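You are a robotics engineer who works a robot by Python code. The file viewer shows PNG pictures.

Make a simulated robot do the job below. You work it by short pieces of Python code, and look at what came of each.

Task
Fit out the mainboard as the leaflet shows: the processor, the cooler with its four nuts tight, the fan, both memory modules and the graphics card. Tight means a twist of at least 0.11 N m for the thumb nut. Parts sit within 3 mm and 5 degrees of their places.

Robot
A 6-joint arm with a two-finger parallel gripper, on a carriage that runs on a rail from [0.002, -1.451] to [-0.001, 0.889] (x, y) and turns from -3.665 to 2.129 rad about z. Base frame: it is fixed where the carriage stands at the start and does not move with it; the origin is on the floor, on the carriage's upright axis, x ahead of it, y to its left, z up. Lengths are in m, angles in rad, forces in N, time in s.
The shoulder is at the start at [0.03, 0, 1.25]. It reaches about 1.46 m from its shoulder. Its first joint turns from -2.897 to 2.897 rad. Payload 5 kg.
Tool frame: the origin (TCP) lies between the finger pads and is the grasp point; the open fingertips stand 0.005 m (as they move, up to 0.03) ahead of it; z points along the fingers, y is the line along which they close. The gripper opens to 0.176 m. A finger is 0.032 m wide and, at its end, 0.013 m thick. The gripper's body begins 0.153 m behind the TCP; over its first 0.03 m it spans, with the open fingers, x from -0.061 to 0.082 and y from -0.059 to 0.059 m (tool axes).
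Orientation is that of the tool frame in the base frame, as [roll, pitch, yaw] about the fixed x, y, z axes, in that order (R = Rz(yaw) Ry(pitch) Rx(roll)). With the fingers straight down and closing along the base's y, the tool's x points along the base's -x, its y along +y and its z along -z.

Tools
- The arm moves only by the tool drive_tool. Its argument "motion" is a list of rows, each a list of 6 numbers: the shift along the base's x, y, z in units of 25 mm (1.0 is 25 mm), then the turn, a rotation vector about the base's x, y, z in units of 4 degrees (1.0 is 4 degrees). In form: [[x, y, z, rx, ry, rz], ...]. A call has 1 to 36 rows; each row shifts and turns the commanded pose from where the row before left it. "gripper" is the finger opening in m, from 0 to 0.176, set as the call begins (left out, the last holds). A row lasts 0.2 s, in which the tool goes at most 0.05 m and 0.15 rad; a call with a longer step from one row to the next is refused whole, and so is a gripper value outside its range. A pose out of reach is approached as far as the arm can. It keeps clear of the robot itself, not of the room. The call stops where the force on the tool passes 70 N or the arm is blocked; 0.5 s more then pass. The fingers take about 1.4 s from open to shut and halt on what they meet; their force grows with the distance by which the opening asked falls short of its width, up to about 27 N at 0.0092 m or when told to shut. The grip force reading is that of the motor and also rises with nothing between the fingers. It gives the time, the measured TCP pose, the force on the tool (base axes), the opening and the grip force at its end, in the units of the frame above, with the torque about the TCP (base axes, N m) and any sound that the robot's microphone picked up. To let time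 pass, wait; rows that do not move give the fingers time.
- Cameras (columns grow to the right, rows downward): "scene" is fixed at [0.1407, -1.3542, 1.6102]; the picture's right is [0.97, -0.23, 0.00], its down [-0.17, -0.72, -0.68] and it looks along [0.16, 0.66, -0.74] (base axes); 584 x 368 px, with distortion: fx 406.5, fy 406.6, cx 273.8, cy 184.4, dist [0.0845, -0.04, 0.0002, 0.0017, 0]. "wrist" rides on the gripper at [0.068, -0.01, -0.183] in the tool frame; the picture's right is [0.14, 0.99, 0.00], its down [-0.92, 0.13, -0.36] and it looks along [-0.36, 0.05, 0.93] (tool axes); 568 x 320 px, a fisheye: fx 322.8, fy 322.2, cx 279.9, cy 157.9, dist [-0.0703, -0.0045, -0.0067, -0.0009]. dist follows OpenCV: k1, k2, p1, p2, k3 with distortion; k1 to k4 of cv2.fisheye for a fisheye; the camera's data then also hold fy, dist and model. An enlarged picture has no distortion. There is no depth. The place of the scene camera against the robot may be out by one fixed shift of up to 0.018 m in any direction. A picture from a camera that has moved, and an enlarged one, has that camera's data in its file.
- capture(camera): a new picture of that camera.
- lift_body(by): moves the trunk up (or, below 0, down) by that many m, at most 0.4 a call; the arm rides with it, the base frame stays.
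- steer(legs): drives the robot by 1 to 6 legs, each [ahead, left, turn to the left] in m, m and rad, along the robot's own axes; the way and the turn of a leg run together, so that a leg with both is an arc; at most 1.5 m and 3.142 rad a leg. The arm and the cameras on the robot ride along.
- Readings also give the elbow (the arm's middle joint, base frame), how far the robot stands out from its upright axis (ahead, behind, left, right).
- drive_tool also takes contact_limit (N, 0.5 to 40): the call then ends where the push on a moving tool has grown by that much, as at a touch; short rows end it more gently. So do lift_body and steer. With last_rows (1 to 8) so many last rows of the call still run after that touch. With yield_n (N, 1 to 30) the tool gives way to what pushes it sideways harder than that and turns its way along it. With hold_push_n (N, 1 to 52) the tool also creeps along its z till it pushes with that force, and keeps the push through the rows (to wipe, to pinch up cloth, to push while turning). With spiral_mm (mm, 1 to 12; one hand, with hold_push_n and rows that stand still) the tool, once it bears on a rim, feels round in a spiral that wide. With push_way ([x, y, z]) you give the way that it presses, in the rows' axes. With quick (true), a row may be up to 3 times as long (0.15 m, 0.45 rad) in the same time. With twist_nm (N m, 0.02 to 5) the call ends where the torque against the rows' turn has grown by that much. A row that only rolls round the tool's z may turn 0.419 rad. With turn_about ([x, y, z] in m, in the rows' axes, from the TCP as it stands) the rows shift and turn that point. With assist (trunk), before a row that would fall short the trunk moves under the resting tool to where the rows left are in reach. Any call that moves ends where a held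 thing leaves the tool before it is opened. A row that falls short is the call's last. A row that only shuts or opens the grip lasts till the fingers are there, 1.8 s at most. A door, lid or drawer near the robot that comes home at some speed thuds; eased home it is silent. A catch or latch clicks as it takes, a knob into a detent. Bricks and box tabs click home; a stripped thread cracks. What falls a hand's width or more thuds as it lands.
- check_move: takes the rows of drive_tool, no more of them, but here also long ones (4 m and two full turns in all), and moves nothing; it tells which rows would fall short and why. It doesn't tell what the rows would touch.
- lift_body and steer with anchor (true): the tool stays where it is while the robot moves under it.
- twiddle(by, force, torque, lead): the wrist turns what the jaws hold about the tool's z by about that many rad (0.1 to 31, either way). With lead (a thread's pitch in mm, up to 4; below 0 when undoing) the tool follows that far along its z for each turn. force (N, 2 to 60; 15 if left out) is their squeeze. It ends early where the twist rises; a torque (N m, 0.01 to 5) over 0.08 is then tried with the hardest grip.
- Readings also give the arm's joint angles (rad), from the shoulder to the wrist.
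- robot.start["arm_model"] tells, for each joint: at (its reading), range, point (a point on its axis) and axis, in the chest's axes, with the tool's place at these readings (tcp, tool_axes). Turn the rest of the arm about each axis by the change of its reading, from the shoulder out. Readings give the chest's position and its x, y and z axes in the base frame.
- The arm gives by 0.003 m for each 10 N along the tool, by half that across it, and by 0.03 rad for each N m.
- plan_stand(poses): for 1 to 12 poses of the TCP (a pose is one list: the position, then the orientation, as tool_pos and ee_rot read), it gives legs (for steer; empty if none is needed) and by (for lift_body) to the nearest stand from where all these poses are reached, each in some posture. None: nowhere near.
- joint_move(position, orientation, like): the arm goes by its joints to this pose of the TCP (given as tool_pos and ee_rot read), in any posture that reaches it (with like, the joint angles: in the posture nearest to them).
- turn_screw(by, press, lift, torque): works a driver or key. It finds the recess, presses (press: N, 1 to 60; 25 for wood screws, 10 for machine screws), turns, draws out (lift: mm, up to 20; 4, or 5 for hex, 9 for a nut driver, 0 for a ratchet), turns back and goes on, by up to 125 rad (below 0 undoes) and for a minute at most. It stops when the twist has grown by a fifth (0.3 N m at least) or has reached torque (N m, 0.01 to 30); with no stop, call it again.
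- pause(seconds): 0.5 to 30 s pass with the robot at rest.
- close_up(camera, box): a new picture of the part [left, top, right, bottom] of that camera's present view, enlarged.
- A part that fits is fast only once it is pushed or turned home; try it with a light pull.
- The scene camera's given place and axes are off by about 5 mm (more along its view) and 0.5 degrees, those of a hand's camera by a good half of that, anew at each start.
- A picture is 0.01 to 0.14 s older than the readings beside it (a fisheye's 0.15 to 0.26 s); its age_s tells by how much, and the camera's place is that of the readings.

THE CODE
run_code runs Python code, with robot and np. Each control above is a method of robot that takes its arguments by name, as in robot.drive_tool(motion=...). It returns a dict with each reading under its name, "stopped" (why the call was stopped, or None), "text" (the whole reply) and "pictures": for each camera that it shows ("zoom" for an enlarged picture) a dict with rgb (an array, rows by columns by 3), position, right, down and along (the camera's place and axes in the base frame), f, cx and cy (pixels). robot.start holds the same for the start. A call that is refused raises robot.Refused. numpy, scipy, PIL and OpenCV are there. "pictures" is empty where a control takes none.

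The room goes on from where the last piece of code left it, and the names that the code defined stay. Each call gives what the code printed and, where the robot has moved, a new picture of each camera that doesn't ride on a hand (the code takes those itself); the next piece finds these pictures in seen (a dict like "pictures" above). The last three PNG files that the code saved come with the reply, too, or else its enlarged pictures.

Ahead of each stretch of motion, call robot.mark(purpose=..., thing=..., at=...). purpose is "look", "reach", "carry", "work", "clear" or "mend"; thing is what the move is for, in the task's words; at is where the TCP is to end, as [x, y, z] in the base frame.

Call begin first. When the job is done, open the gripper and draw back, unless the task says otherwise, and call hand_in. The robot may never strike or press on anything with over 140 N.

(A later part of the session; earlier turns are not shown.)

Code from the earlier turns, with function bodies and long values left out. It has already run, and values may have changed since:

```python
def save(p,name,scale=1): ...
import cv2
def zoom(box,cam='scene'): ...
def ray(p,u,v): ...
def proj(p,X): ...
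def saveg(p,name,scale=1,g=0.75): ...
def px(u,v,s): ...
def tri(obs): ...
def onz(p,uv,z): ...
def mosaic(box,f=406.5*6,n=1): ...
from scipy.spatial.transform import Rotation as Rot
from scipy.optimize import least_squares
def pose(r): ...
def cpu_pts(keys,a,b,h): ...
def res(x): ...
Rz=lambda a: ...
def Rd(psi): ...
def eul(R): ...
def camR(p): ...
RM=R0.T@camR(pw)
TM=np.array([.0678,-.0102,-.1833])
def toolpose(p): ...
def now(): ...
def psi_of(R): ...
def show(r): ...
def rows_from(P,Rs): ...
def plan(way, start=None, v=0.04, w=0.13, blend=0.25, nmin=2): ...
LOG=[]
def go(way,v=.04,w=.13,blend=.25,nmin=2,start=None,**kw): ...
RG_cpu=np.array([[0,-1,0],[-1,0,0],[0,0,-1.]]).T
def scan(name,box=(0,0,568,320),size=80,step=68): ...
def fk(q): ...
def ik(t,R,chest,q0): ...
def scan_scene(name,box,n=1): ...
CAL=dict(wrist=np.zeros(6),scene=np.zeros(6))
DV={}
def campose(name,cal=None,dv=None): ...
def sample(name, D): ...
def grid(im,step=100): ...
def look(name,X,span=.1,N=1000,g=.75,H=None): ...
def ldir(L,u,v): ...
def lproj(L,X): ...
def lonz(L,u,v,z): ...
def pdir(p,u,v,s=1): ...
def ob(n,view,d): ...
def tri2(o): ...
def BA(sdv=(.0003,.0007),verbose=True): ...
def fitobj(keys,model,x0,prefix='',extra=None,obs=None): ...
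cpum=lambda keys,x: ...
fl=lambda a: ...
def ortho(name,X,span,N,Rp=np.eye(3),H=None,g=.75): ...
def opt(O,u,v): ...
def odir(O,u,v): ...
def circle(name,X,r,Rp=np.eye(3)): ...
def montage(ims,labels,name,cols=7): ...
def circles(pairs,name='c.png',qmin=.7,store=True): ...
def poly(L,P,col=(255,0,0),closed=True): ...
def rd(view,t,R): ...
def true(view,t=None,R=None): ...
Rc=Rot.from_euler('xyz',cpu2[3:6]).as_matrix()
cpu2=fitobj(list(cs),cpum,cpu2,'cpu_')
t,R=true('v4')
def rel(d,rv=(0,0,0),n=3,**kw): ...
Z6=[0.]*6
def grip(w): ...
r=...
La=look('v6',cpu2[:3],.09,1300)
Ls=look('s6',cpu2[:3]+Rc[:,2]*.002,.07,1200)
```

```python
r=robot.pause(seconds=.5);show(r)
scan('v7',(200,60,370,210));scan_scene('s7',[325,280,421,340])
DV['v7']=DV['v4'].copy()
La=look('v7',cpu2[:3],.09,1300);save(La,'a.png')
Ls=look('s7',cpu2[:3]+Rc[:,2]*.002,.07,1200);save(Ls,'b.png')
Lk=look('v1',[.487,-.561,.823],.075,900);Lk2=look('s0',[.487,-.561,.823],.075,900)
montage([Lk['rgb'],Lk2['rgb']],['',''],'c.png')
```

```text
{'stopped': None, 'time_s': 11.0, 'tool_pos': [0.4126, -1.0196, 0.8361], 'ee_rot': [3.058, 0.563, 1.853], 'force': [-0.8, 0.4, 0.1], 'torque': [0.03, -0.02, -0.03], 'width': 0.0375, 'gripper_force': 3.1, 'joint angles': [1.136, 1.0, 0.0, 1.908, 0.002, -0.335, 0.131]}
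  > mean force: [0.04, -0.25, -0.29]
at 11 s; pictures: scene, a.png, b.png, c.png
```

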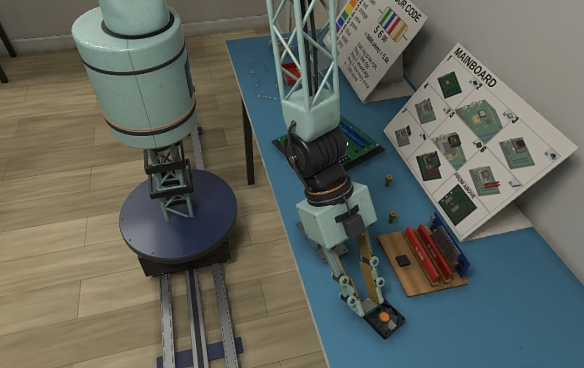

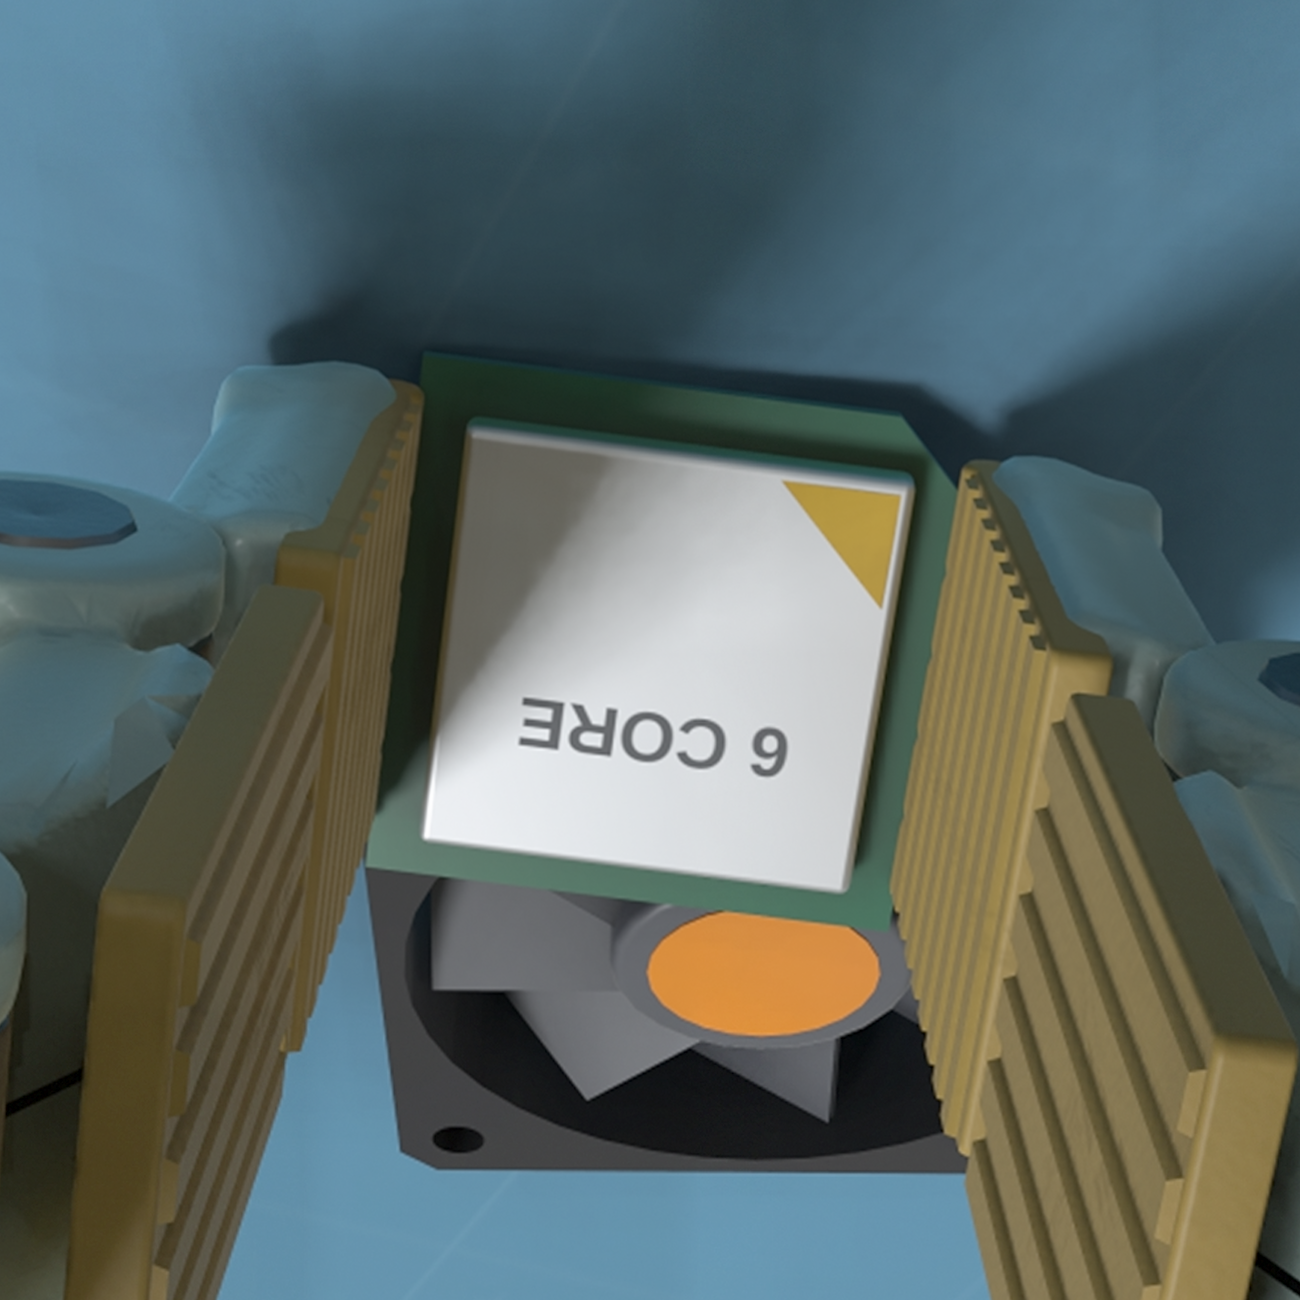

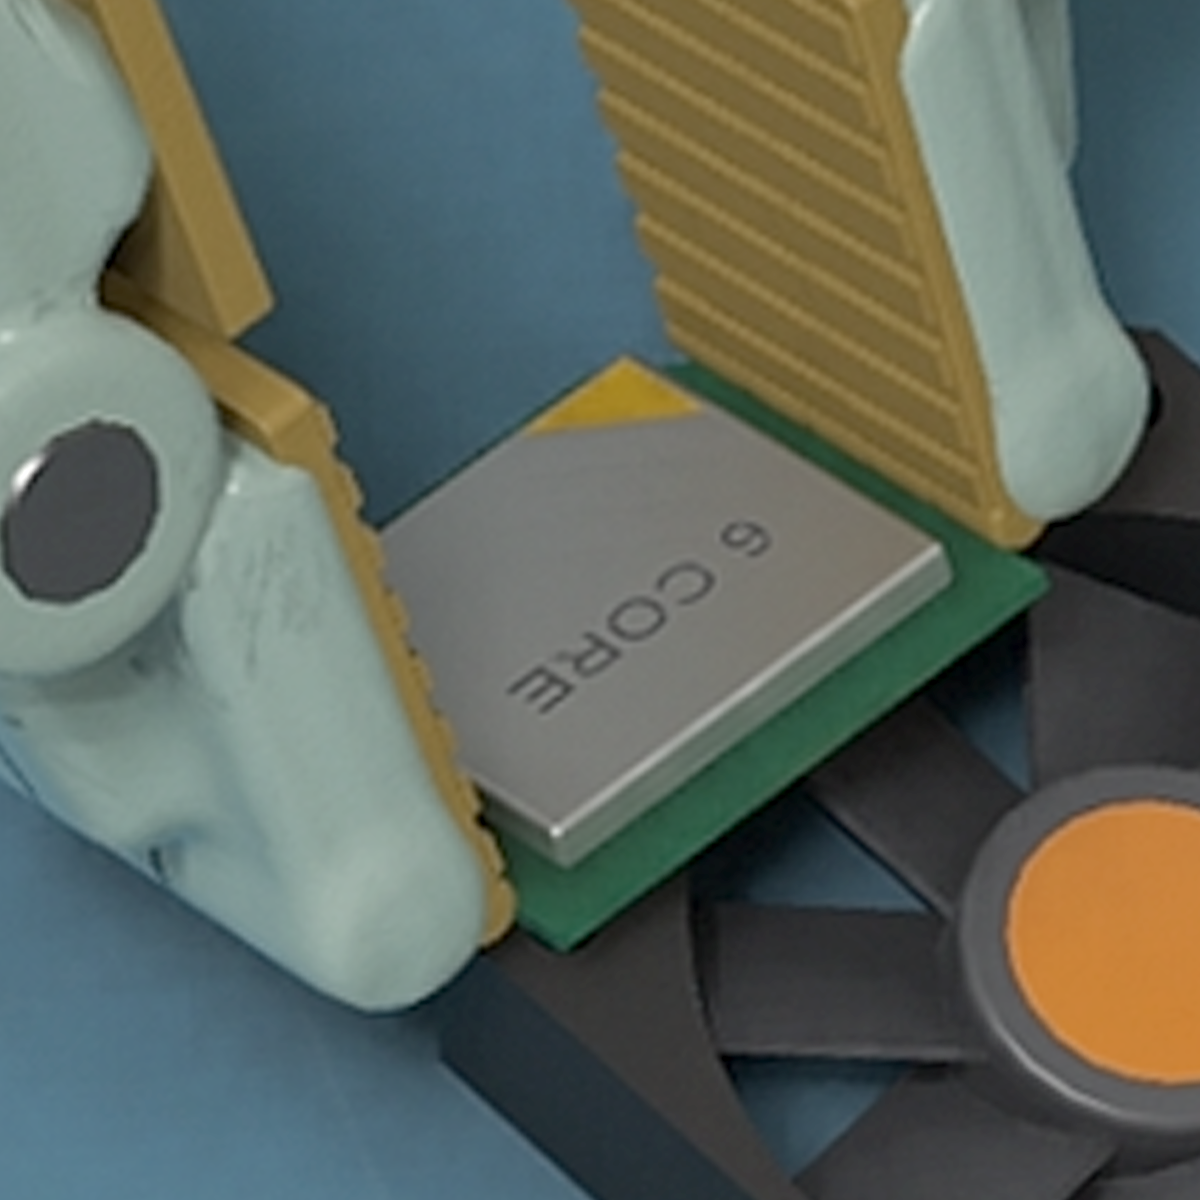

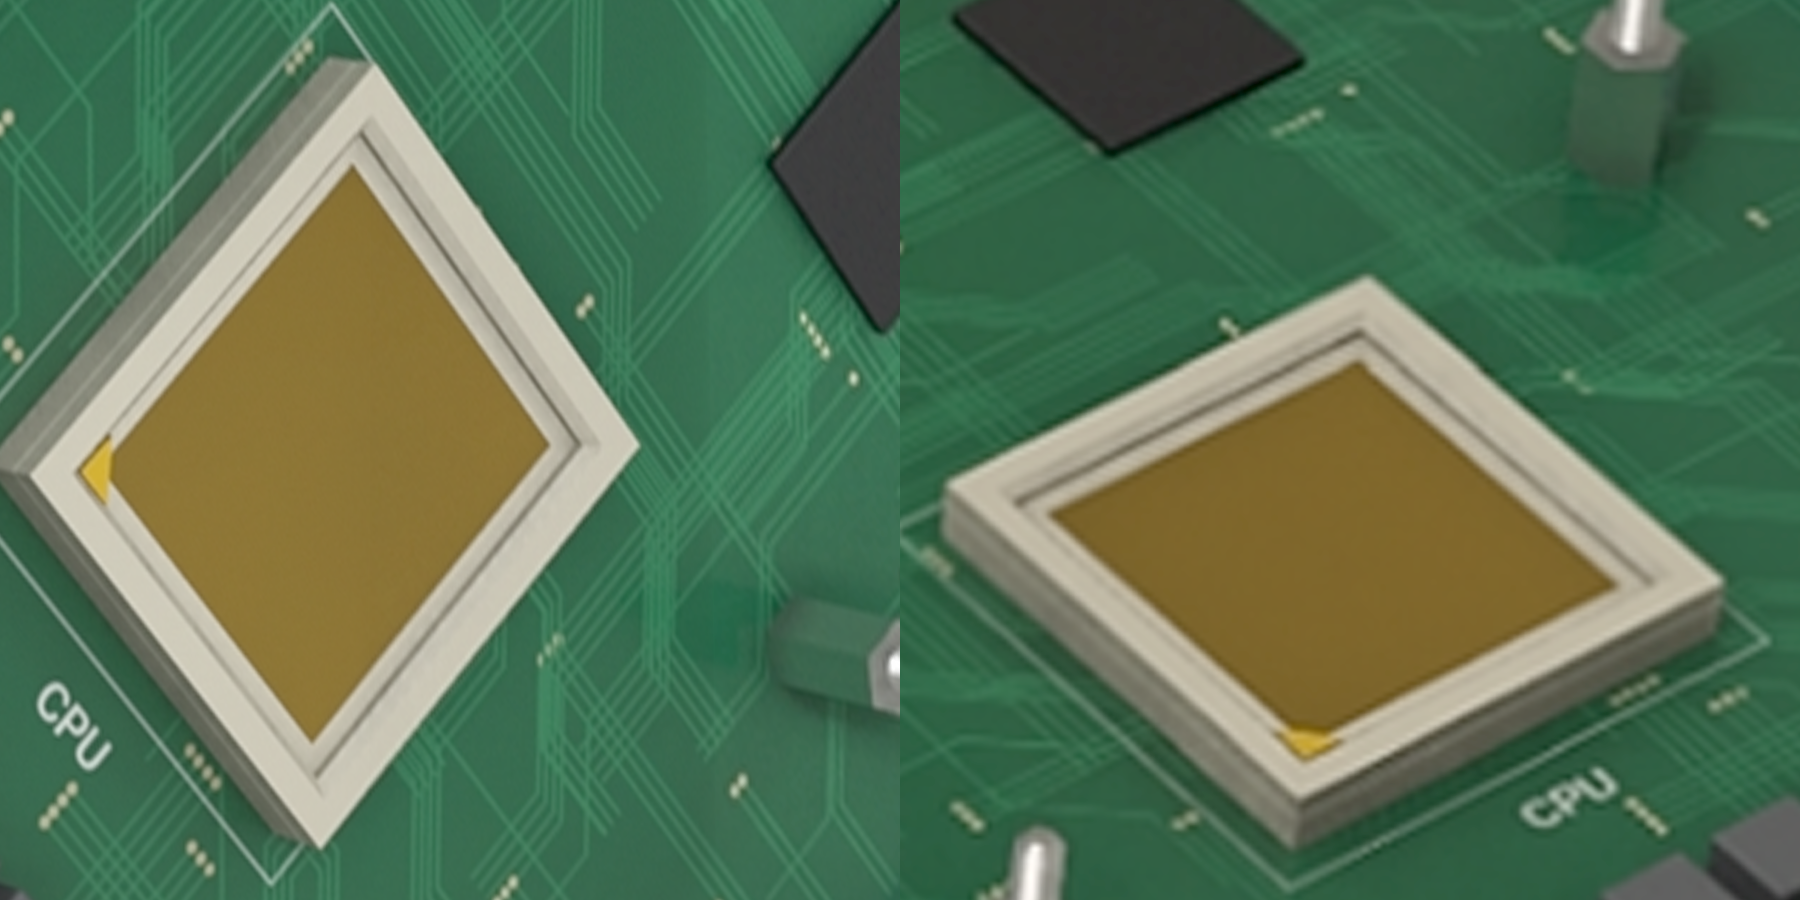

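```python
def cam_in_tool():
    c=CAL['wrist'];return TM+c[:3],Rot.from_rotvec(c[3:]).as_matrix()@RM
def pnp_tool(L,pts,uvs,t0,R0_):
    ct,cR=cam_in_tool();D=np.array([ldir(L,*uv) for uv in uvs])
    def f(x):
        E=(np.array(pts)@(Rot.from_rotvec(x[3:]).as_matrix()@R0_).T+x[:3]-ct)@cR
        return ((E/np.linalg.norm(E,axis=1)[:,None]-D)/.0004).ravel()
    s=least_squares(f,np.r_[t0,0,0,0],x_scale=.001);print('in tool mm',s.x[:3]*1e3,'deg',np.degrees(s.x[3:]),'rms',np.sqrt((s.fun**2).mean()*1.5))
    return s.x[:3],Rot.from_rotvec(s.x[3:]).as_matrix()@R0_
k7={'s+-':(423,353),'s++':(365,866),'s-+':(890,930),'l+-':(468,427),'l++':(422,838),'l-+':(847,893),'l--':(914,482)}
pnp_tool(La,cpu_pts(k7,.0374,.0299,.003),k7.values(),[0,0,.03],RG_cpu.T)
L7=La
r=grip(.0335);r=robot.pause(seconds=.5);show(r)
scan('v8',(200,60,370,210));scan_scene('s8',[325,280,421,340])
def relook(L,name):
    H,N=L['rgb'].shape[:2];u,v=np.meshgrid(np.arange(N),np.arange(H))
    D=np.stack([(u-L['cx'])/L['f'],(v-L['cy'])/L['f'],np.ones(u.shape)],-1)@L['Q'].T
    raw=sample(name,D);return dict(L,name=name,raw=raw,rgb=np.ascontiguousarray((255*(raw/255)**.75).astype(np.uint8)))
L8=relook(L7,'v8');save(L8,'a.png');save(relook(Ls,'s8'),'b.png')
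```

```text
in tool mm [-0.2059  0.0165 28.8619] deg [ 0.0349  0.5986 -0.4341] rms 0.6070413418371317
{'stopped': None, 'time_s': 11.6, 'tool_pos': [0.4126, -1.0196, 0.836], 'ee_rot': [3.058, 0.563, 1.853], 'force': [-0.3, 0.4, -0.3], 'torque': [0.01, 0.02, -0.02], 'width': 0.0375, 'gripper_force': 7.2, 'joint angles': [1.136, 1.0, 0.0, 1.908, 0.002, -0.333, 0.131]}
  > mean force: [0.12, -0.22, -0.12]
  > joints allow a turn about the tool's z of: [2.793, -3.142]
{'stopped': None, 'time_s': 12.1, 'tool_pos': [0.4126, -1.0196, 0.836], 'ee_rot': [3.058, 0.563, 1.853], 'force': [0.2, 0.3, -0.1], 'torque': [0.02, -0.04, 0.03], 'width': 0.0369, 'gripper_force': 6.0, 'joint angles': [1.136, 1.0, 0.0, 1.908, 0.002, -0.333, 0.131]}
  > mean force: [0.2, -0.22, -0.3]
at 12 s; pictures: scene, a.png, b.png
```

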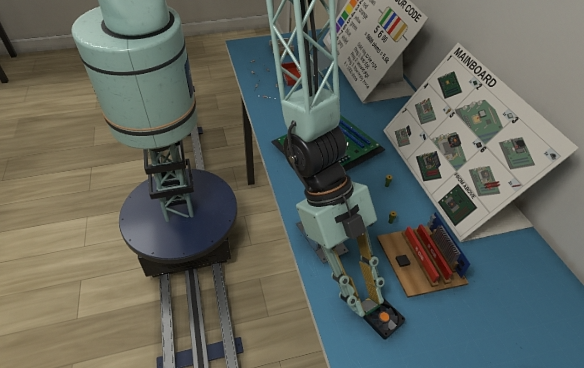

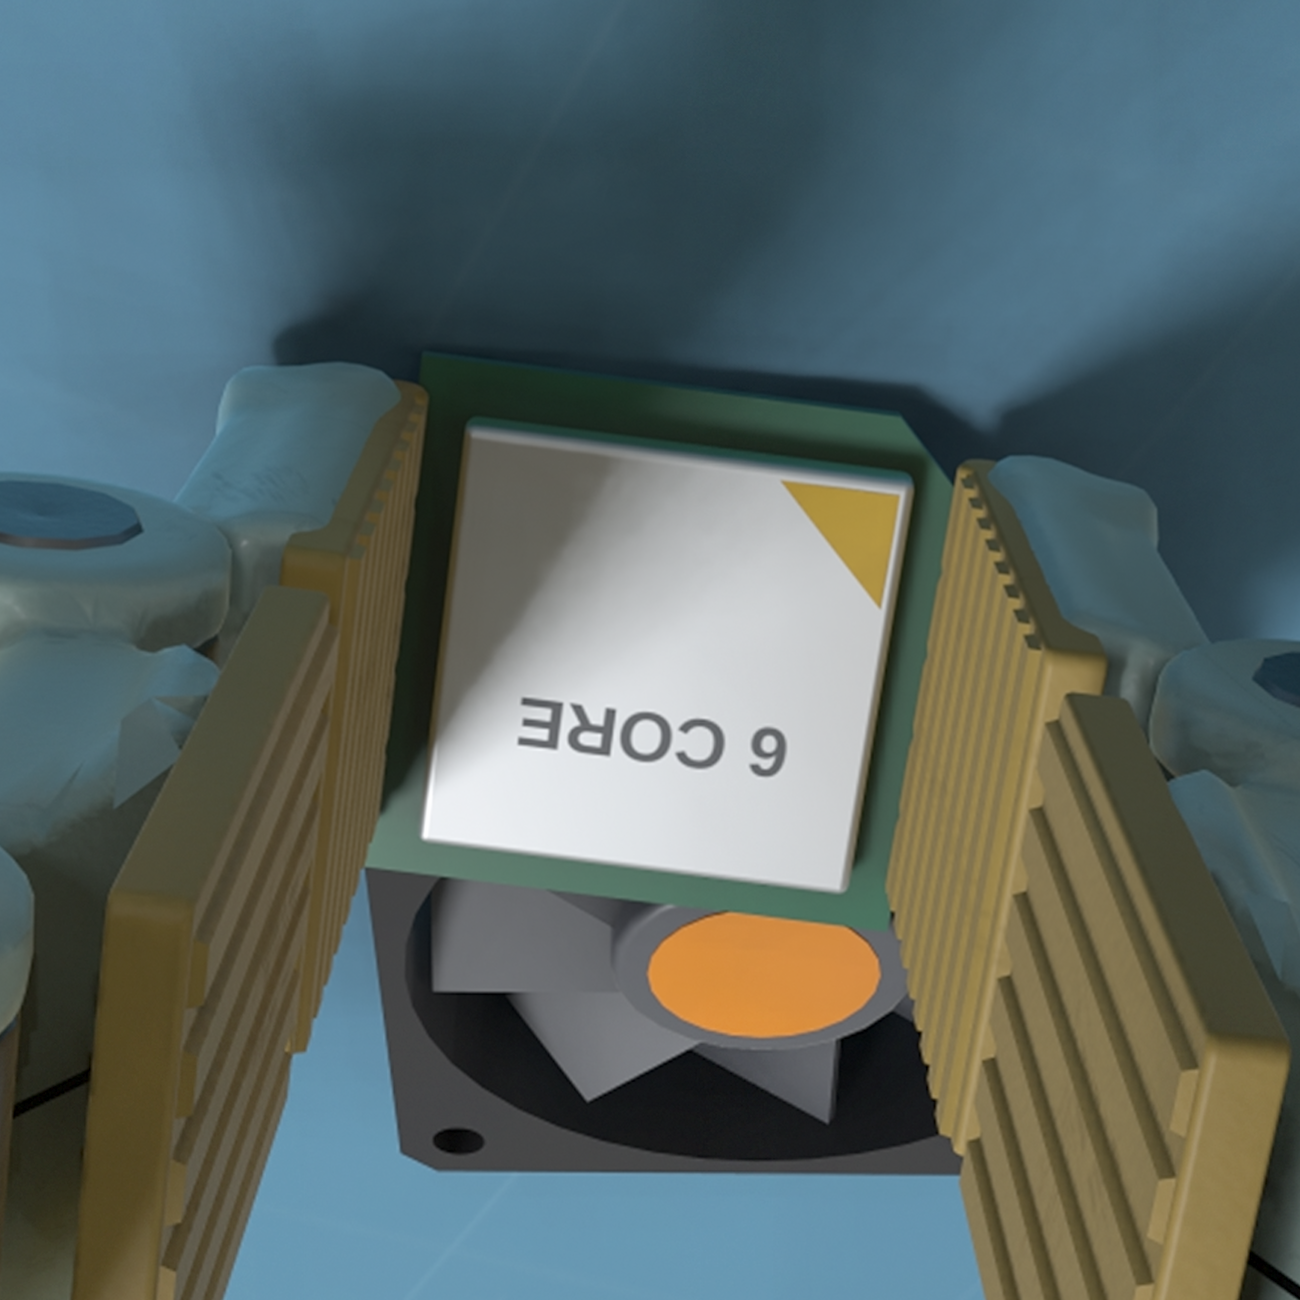

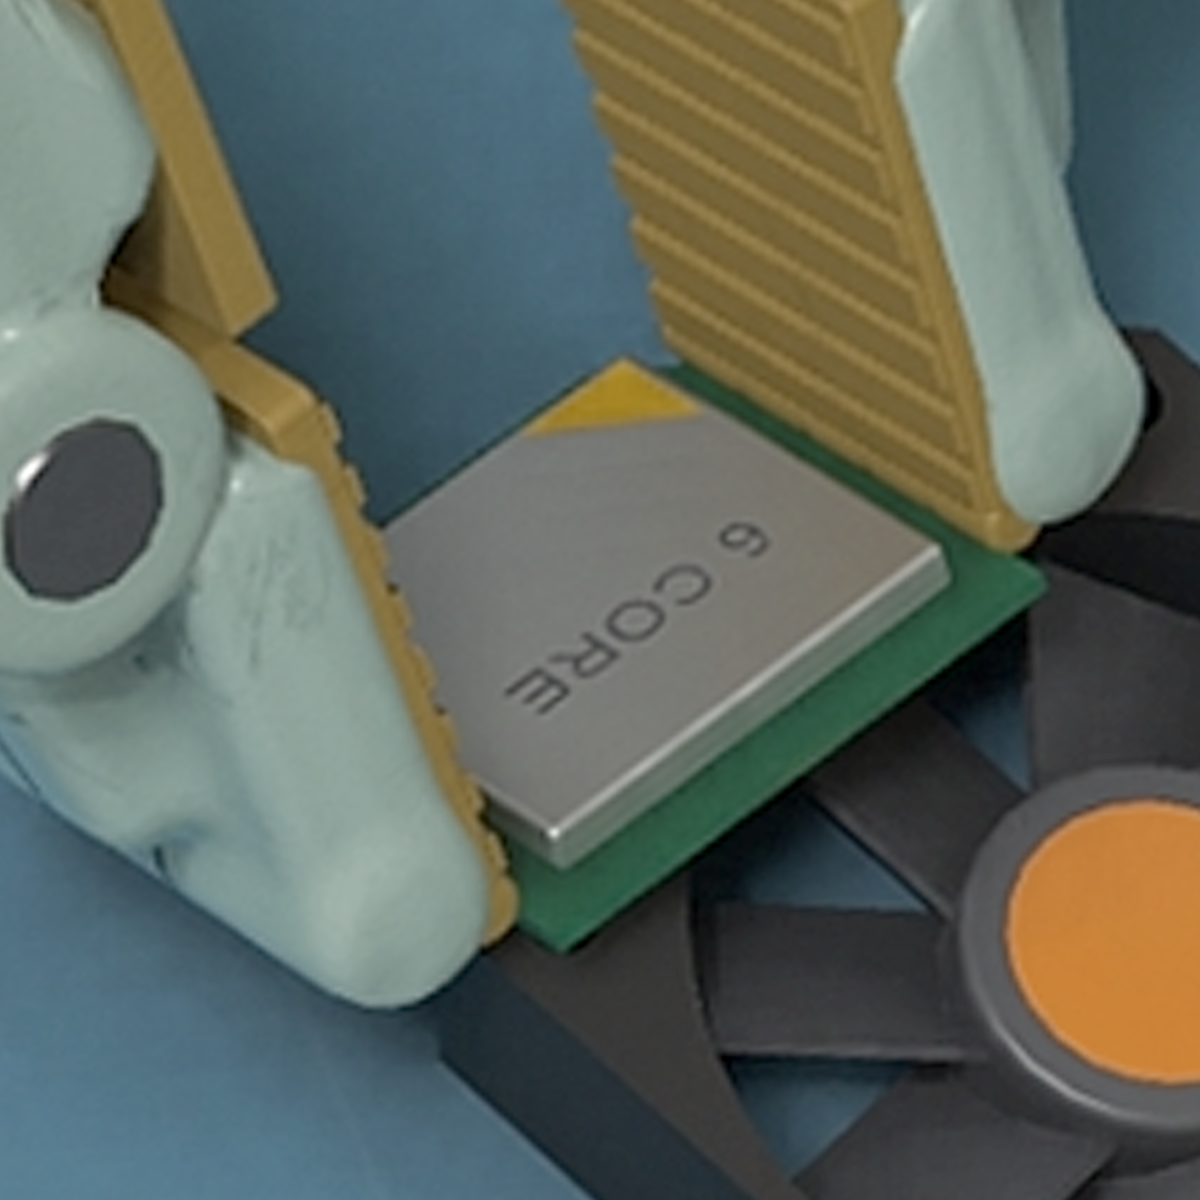

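```python
for i in range(2):
    r=robot.pause(seconds=1.0);print(r['width'],r['gripper_force'],r['mean force'])
scan('v9',(200,60,370,210))
L9=relook(L7,'v9')
def shift(A,B,box):
    l,t,r_,b=box;a=A['raw'].mean(2).astype(np.float32)[t:b,l:r_];c=B['raw'].mean(2).astype(np.float32)[t:b,l:r_]
    M=np.eye(2,3,dtype=np.float32);cc,M=cv2.findTransformECC(a,c,M,cv2.MOTION_TRANSLATION,(3,100,1e-6),None,5);return M[:,2],cc
print(shift(L7,L8,(490,670,820,800)),shift(L8,L9,(490,670,820,800)),shift(L8,L9,(200,350,400,600)),shift(L8,L9,(970,440,1180,700)))
save(L9,'a.png')
```

```text
0.0369 6.7 [-0.03, -0.03, -0.05]
0.0369 6.2 [0.03, 0.22, -0.1]
(array([-1.1353, -0.0759], dtype=float32), 0.996825675172077) (array([-0.057 , -0.0254], dtype=float32), 0.9997907798494128) (array([-0.0216,  0.0296], dtype=float32), 0.999632998378542) (array([-0.0001, -0.0031], dtype=float32), 0.9997860922215815)
at 14 s; pictures: scene, a.png
```

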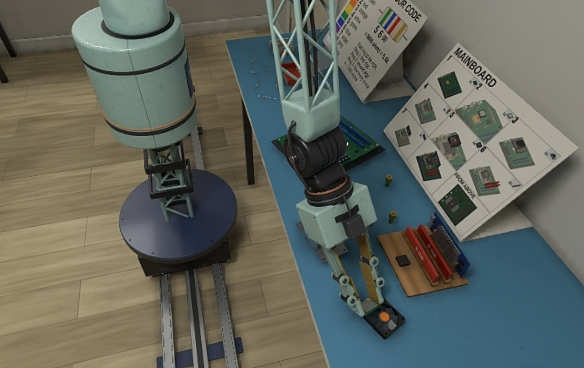

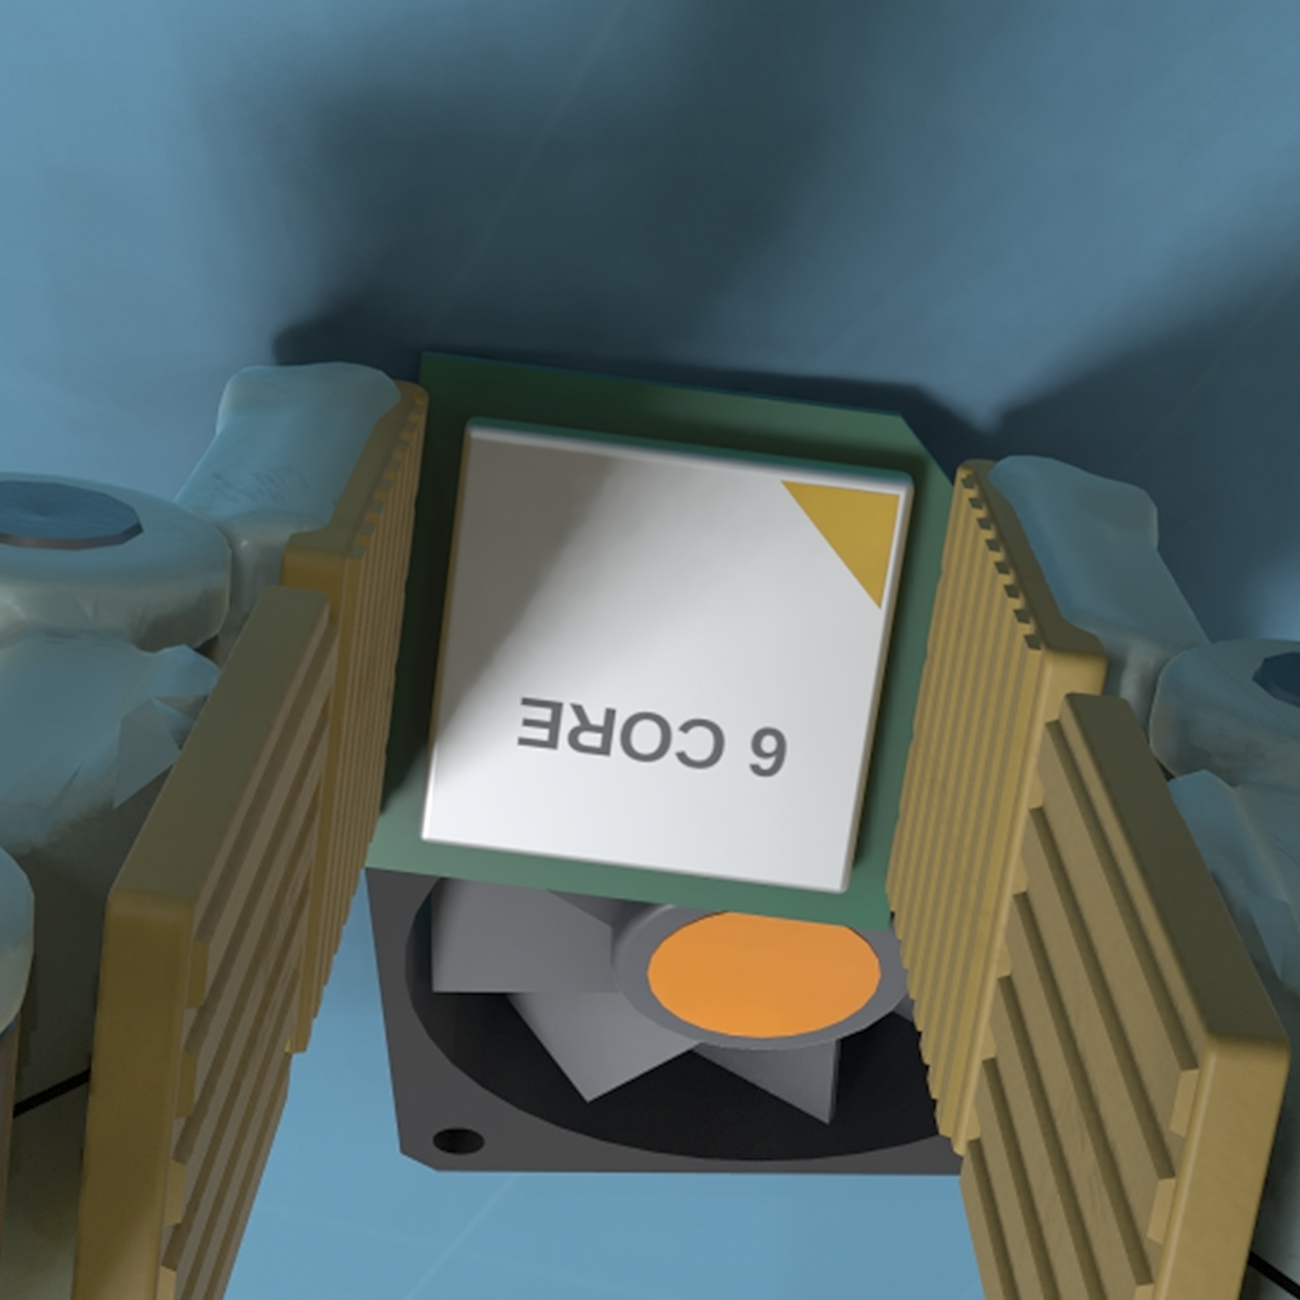

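```python
def go(way,v=.04,w=.13,blend=.25,nmin=2,start=None,still=2,**kw):
    rows=plan(way,start,v,w,blend,nmin)+[Z6]*still
    assert len(rows)<=36,len(rows)
    r=robot.drive_tool(motion=rows,**kw);show(r)
    t,R=now();print('  at',t,psi_of(R),'err mm',(t-way[-1][0])*1e3,'deg',np.degrees(Rot.from_matrix(R@way[-1][1].T).as_rotvec()))
    LOG.append((r,t,R))
    return r
robot.mark(purpose='carry',thing='processor',at=[.487,-.561,.853])
t,R=now()
r=go([(t+R@[0,0,-.02]+[0,0,.045],R)],v=.012)
scan('v10',(200,60,370,210))
L10=relook(L7,'v10');print(shift(L8,L10,(490,670,820,800)));save(L10,'a.png')
q0=np.array(r['joint angles']);ch=np.array(r['chest position'])
tp=np.array([.487,-.561,.94]);q1,_=ik(tp,Rd(112),ch,[.66,.7,0,2.27,0,.2,-2.62]);print(q1)
for a in np.linspace(0,1,8):
    t,R=fk(q0+(q1-q0)*a);print(t+ch+R[:,2]*.03)
```

```text
{'stopped': None, 'time_s': 16.2, 'tool_pos': [0.4085, -1.0104, 0.8969], 'ee_rot': [3.057, 0.563, 1.852], 'force': [-0.5, 0.7, -0.5], 'torque': [-0.04, 0.0, 0.02], 'width': 0.0369, 'gripper_force': 5.8, 'joint angles': [1.136, 0.902, 0.0, 1.953, 0.0, -0.283, 0.131]}
  > mean force: [-0.67, 0.27, -0.34]
  > joints allow a turn about the tool's z of: [2.793, -3.142]
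  at [ 0.4084 -1.0106  0.8977] [  4.7661 -32.2373 -73.8815] err mm [-1.0837 -0.5179  0.345 ] deg [-0.0161  0.0306 -0.0339]
(array([-0.0777, -0.0393], dtype=float32), 0.9985808210978426)
[ 0.6657  0.6837 -0.      2.2605  0.      0.1974 -2.6205]
[ 0.4127 -1.0266  0.8735]
[ 0.4466 -0.9615  0.873 ]
[ 0.4727 -0.8943  0.8743]
[ 0.4909 -0.8261  0.8775]
[ 0.5012 -0.7577  0.8826]
[ 0.5038 -0.6901  0.8897]
[ 0.4989 -0.6243  0.8989]
[ 0.487 -0.561  0.91 ]
at 16 s; pictures: scene, a.png
```

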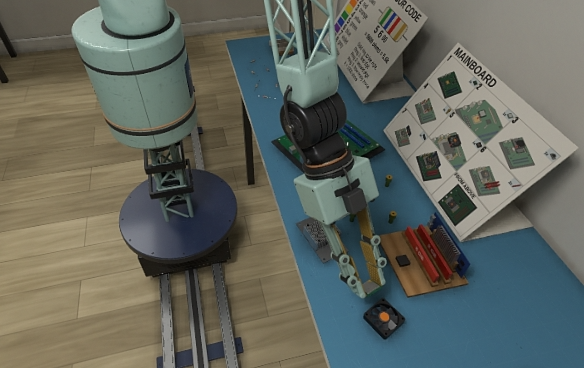

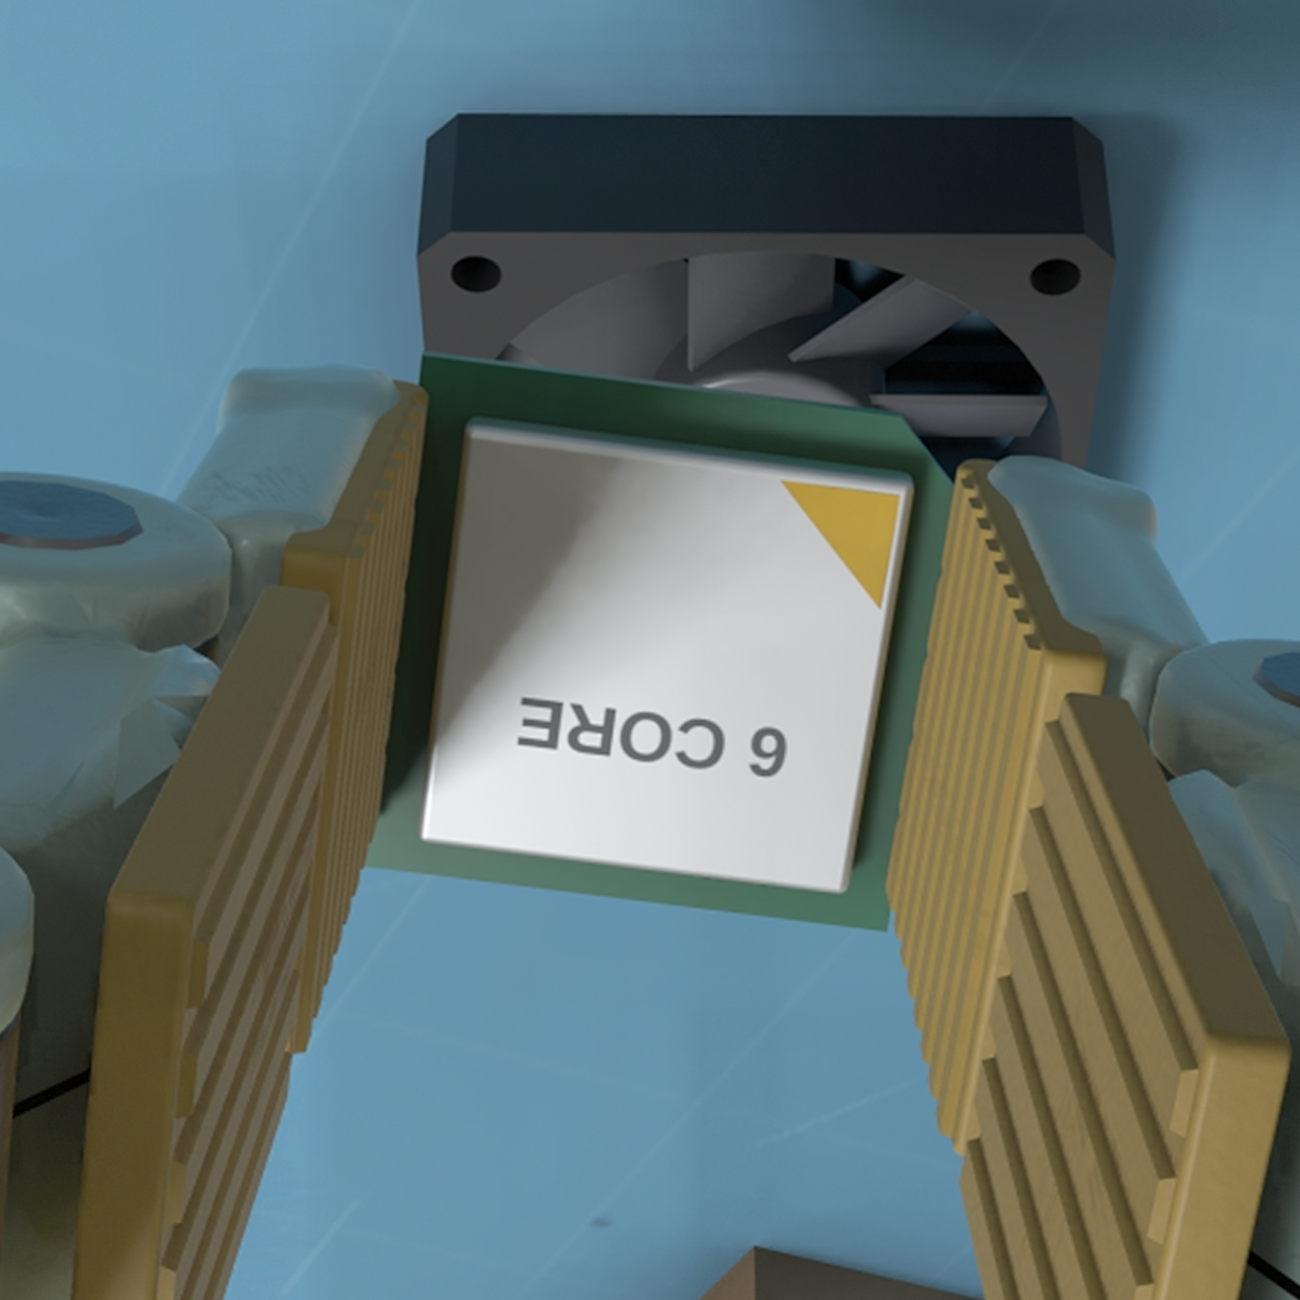

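```python
scan('v10',(130,0,568,250));scan_scene('s10',[300,200,480,345])
r=robot.joint_move(position=fl(tp),orientation=fl(eul(Rd(112))),like=fl(q1));show(r)
if r['stopped'] is None and r['width']>.036:
    r=robot.lift_body(by=-.19,anchor=True);show(r);print(r['chest position'],r['trunk travel left (down, up)'])
    r=robot.pause(seconds=.5)
    print(now()[0],psi_of(now()[1]))
    scan('v11',(0,0,568,290))
    L11=relook(L7,'v11');print(shift(L8,L11,(490,670,820,800)))
    La=look('v11',[.49,-.55,.82],.3,1500);save(La,'a.png')
    saveg(robot.capture(camera='wrist')['pictures']['wrist'],'b.png',2)
```

```text
Traceback (most recent call last):
  File "code27", line 3, in <module>
    r=robot.joint_move(position=fl(tp),orientation=fl(eul(Rd(112))),like=fl(q1));show(r)
Refused: it found no way there; nothing moved
at 16 s; pictures: scene, 314_zoom.png, 315_zoom.png, 316_zoom.png
```

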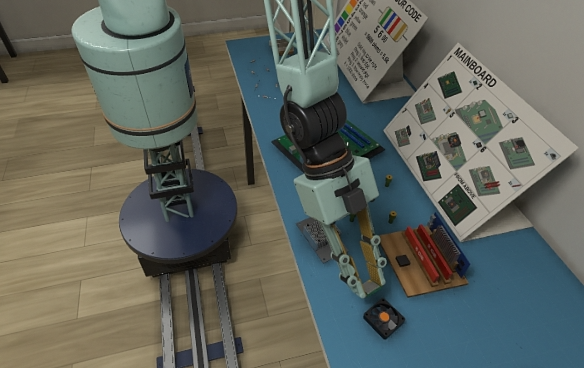

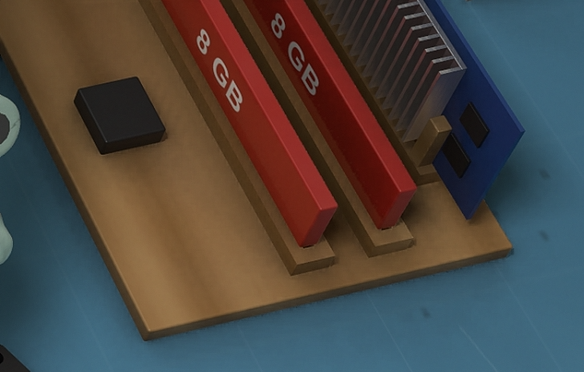

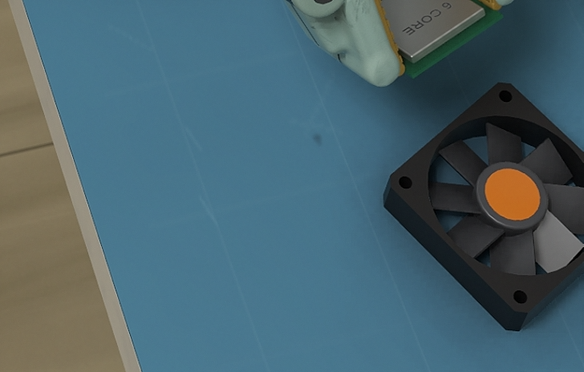

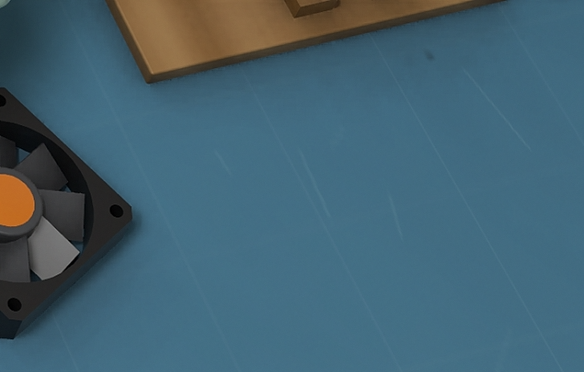

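```python
tp=np.array([.435,-.91,.96]);Rp_=Rd(-30);q1,_=ik(tp,Rp_,ch,[1.,.8,0,1.7,0,.6,-.5]);print(q1)
for a in np.linspace(0,1,6):
    t,R=fk(q0+(q1-q0)*a);print(t+ch+R[:,2]*.03)
r=robot.joint_move(position=fl(tp),orientation=fl(eul(Rp_)),like=fl(q1));show(r)
if r['stopped'] is None and r['width']>.036:
    r=robot.lift_body(by=-.19,anchor=True);show(r);print(r['chest position'],r['trunk travel left (down, up)'])
    print(now()[0],psi_of(now()[1]))
    print(robot.check_move(motion=plan([([.487,-.561,.94],Rd(112)),([.487,-.561,.855],Rd(112))]))['text'])
saveg(robot.capture(camera='wrist')['pictures']['wrist'],'b.png',2)
```

```text
[ 1.0509  0.8331  0.      1.7021  0.      0.6064 -0.5273]
[ 0.4127 -1.0266  0.8735]
[ 0.4208 -1.0079  0.8728]
[ 0.427  -0.9864  0.878 ]
[ 0.4314 -0.9626  0.8892]
[ 0.434  -0.937   0.9065]
[ 0.435 -0.91   0.93 ]
Traceback (most recent call last):
  File "code28", line 5, in <module>
    r=robot.joint_move(position=fl(tp),orientation=fl(eul(Rp_)),like=fl(q1));show(r)
Refused: it found no way there; nothing moved
at 16 s; pictures: scene
```

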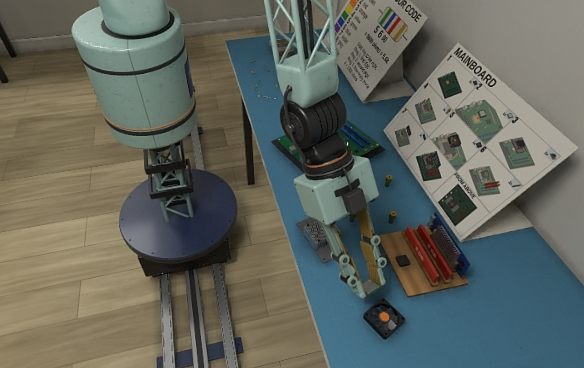

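```python
t,R=now()
for way in ([(t+[0,.02,.07],R)],[(t+[0,.02,.12],R)],[([.435,-.91,.96],Rd(-70))],[([.487,-.561,.94],Rd(112))]):
    print(robot.check_move(motion=plan(way))['text'],ik(*way[0],ch,q0)[0])
```

```text
every row is in reach [ 1.1201  0.7905 -0.      2.0033  0.0352 -0.2204  0.1087]
every row is in reach [ 1.1201  0.7199  0.      1.9994  0.0529 -0.146   0.0907]
every row is in reach [ 1.0509  0.8331 -0.      1.7021  0.      0.6064  0.1709]
would fall short: row 26 (row 26: joint 4 at its end (1 is at the shoulder); short by 0.006 m and 0.07 rad; another posture of the arm reaches the last pose; with assist the robot looks for a place from which the rows are in reach) [ 0.6658  0.6836  0.      2.2608  3.1415 -0.1974  0.5212]
at 16 s; pictures: scene
```

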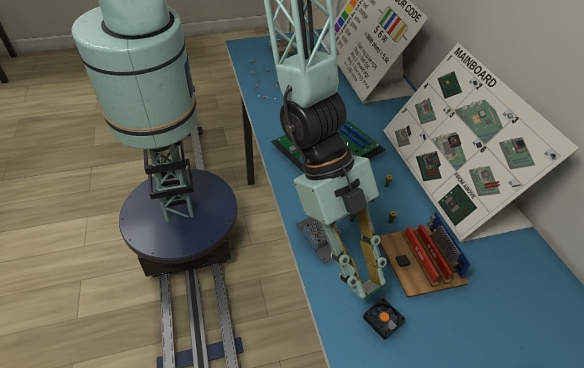

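```python
t,R=now()
r=go([(t+[-.005,.015,.075],R)],v=.025,still=0)
q0=np.array(r['joint angles'])
for tp,Rp_,qq in[(np.array([.487,-.561,.98]),Rd(112),[.66,.7,0,2.27,0,.2,-2.62]),(np.array([.435,-.91,.99]),Rd(-30),[1.,.8,0,1.7,0,.6,-.5])]:
    q1,_=ik(tp,Rp_,ch,qq);print(q1)
    try:
        r=robot.joint_move(position=fl(tp),orientation=fl(eul(Rp_)),like=fl(q1));show(r);break
    except robot.Refused as e: print(e)
saveg(robot.capture(camera='wrist')['pictures']['wrist'],'b.png',2)
```

```text
{'stopped': None, 'time_s': 17.7, 'tool_pos': [0.4031, -0.9953, 0.9728], 'ee_rot': [3.056, 0.562, 1.85], 'force': [0.3, -0.5, -0.6], 'torque': [0.03, 0.03, 0.02], 'width': 0.0369, 'gripper_force': 6.7, 'joint angles': [1.131, 0.785, 0.0, 1.998, 0.012, -0.211, 0.122]}
  > joints allow a turn about the tool's z of: [2.793, -3.142]
  at [ 0.4058 -0.9944  0.9721] [  4.7076 -32.2275 -73.8004] err mm [ 2.3198  1.2496 -0.5482] deg [-0.0044  0.0502  0.0499]
[ 0.6657  0.6166 -0.      2.2541 -0.      0.2709 -2.6205]
it found no way there; nothing moved
[ 1.0509  0.7985  0.      1.6964  0.      0.6467 -0.5273]
it found no way there; nothing moved
at 18 s; pictures: scene, b.png
```

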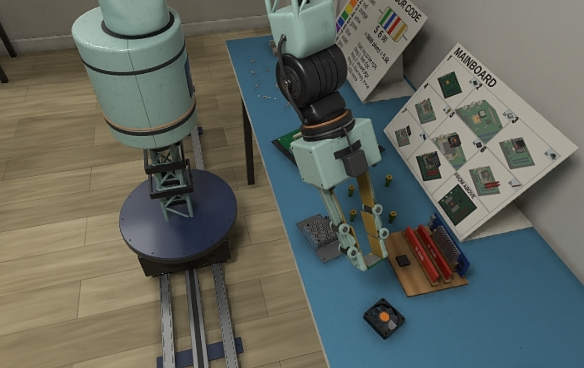

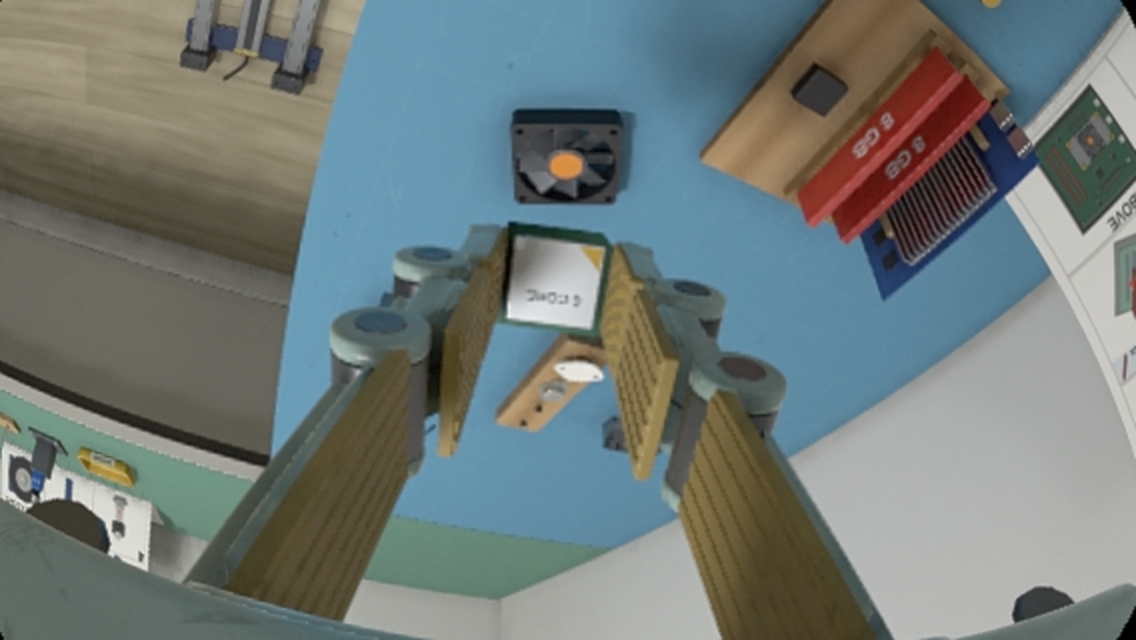

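```python
q0=np.array(r['joint angles']);CA=np.array(r['chest axes']).T;ch=np.array(r['chest position']);print(CA,ch)
def fkw(q):
    t,R=fk(q);return CA@t+ch,CA@R
dirp=np.array([np.cos(-q0[0]),np.sin(-q0[0]),0])
qe,_=ik(np.array([.03,0,0])+dirp*.82+[0,0,.965-ch[2]],Rd(-72),np.zeros(3),[1.13,.8,0,1.7,0,.6,.12]);qe[6]=q0[6];print(qe)
n=11;wt=np.array([min(1,(i+1)/2.6,(n-i)/3.) for i in range(n)]);S=np.r_[0,np.cumsum(wt)]/wt.sum()
Q=[q0+(qe-q0)*s for s in S];PP=[fkw(q) for q in Q]
rows=rows_from([a for a,_ in PP],[b for _,b in PP]);print(np.array([q[5] for q in Q]),np.array([a for a,_ in PP]))
c=robot.check_move(motion=rows)['text'];print(c)
if c.startswith('every'):
    r=robot.drive_tool(motion=rows);show(r);print(now()[0],psi_of(now()[1]))
saveg(robot.capture(camera='wrist')['pictures']['wrist'],'b.png',2)
```

```text
[[ 1.     -0.0023  0.    ]
 [ 0.0023  1.     -0.0001]
 [ 0.      0.0001  1.    ]] [-0.0004 -0.2019  1.2502]
[ 1.131   0.8312 -0.      1.6907 -0.      0.6196  0.122 ]
[-0.211  -0.1761 -0.1063 -0.0156  0.0752  0.1659  0.2567  0.3474  0.4381  0.5289  0.5894  0.6196] [[ 0.4044 -0.9956  0.9728]
 [ 0.404  -0.9943  0.9699]
 [ 0.403  -0.9915  0.9648]
 [ 0.4013 -0.9873  0.9594]
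 [ 0.3993 -0.9824  0.9556]
 [ 0.3969 -0.9769  0.9533]
 [ 0.3941 -0.9709  0.9525]
 [ 0.3911 -0.9645  0.9532]
 [ 0.3878 -0.9576  0.9556]
 [ 0.3842 -0.9504  0.9595]
 [ 0.3817 -0.9455  0.9629]
 [ 0.3804 -0.943   0.9649]]
every row is in reach
{'stopped': None, 'time_s': 20.2, 'tool_pos': [0.3799, -0.9418, 0.9648], 'ee_rot': [3.142, -0.004, 1.891], 'force': [0.1, 0.7, 0.1], 'torque': [-0.01, 0.03, 0.01], 'width': 0.0369, 'gripper_force': 5.7, 'joint angles': [1.133, 0.831, 0.0, 1.691, 0.0, 0.623, 0.12]}
  > joints allow a turn about the tool's z of: [2.793, -3.142]
[ 0.3789 -0.9405  0.9657] [ -0.0254   0.2714 -71.7209]
at 20 s; pictures: scene, b.png
```

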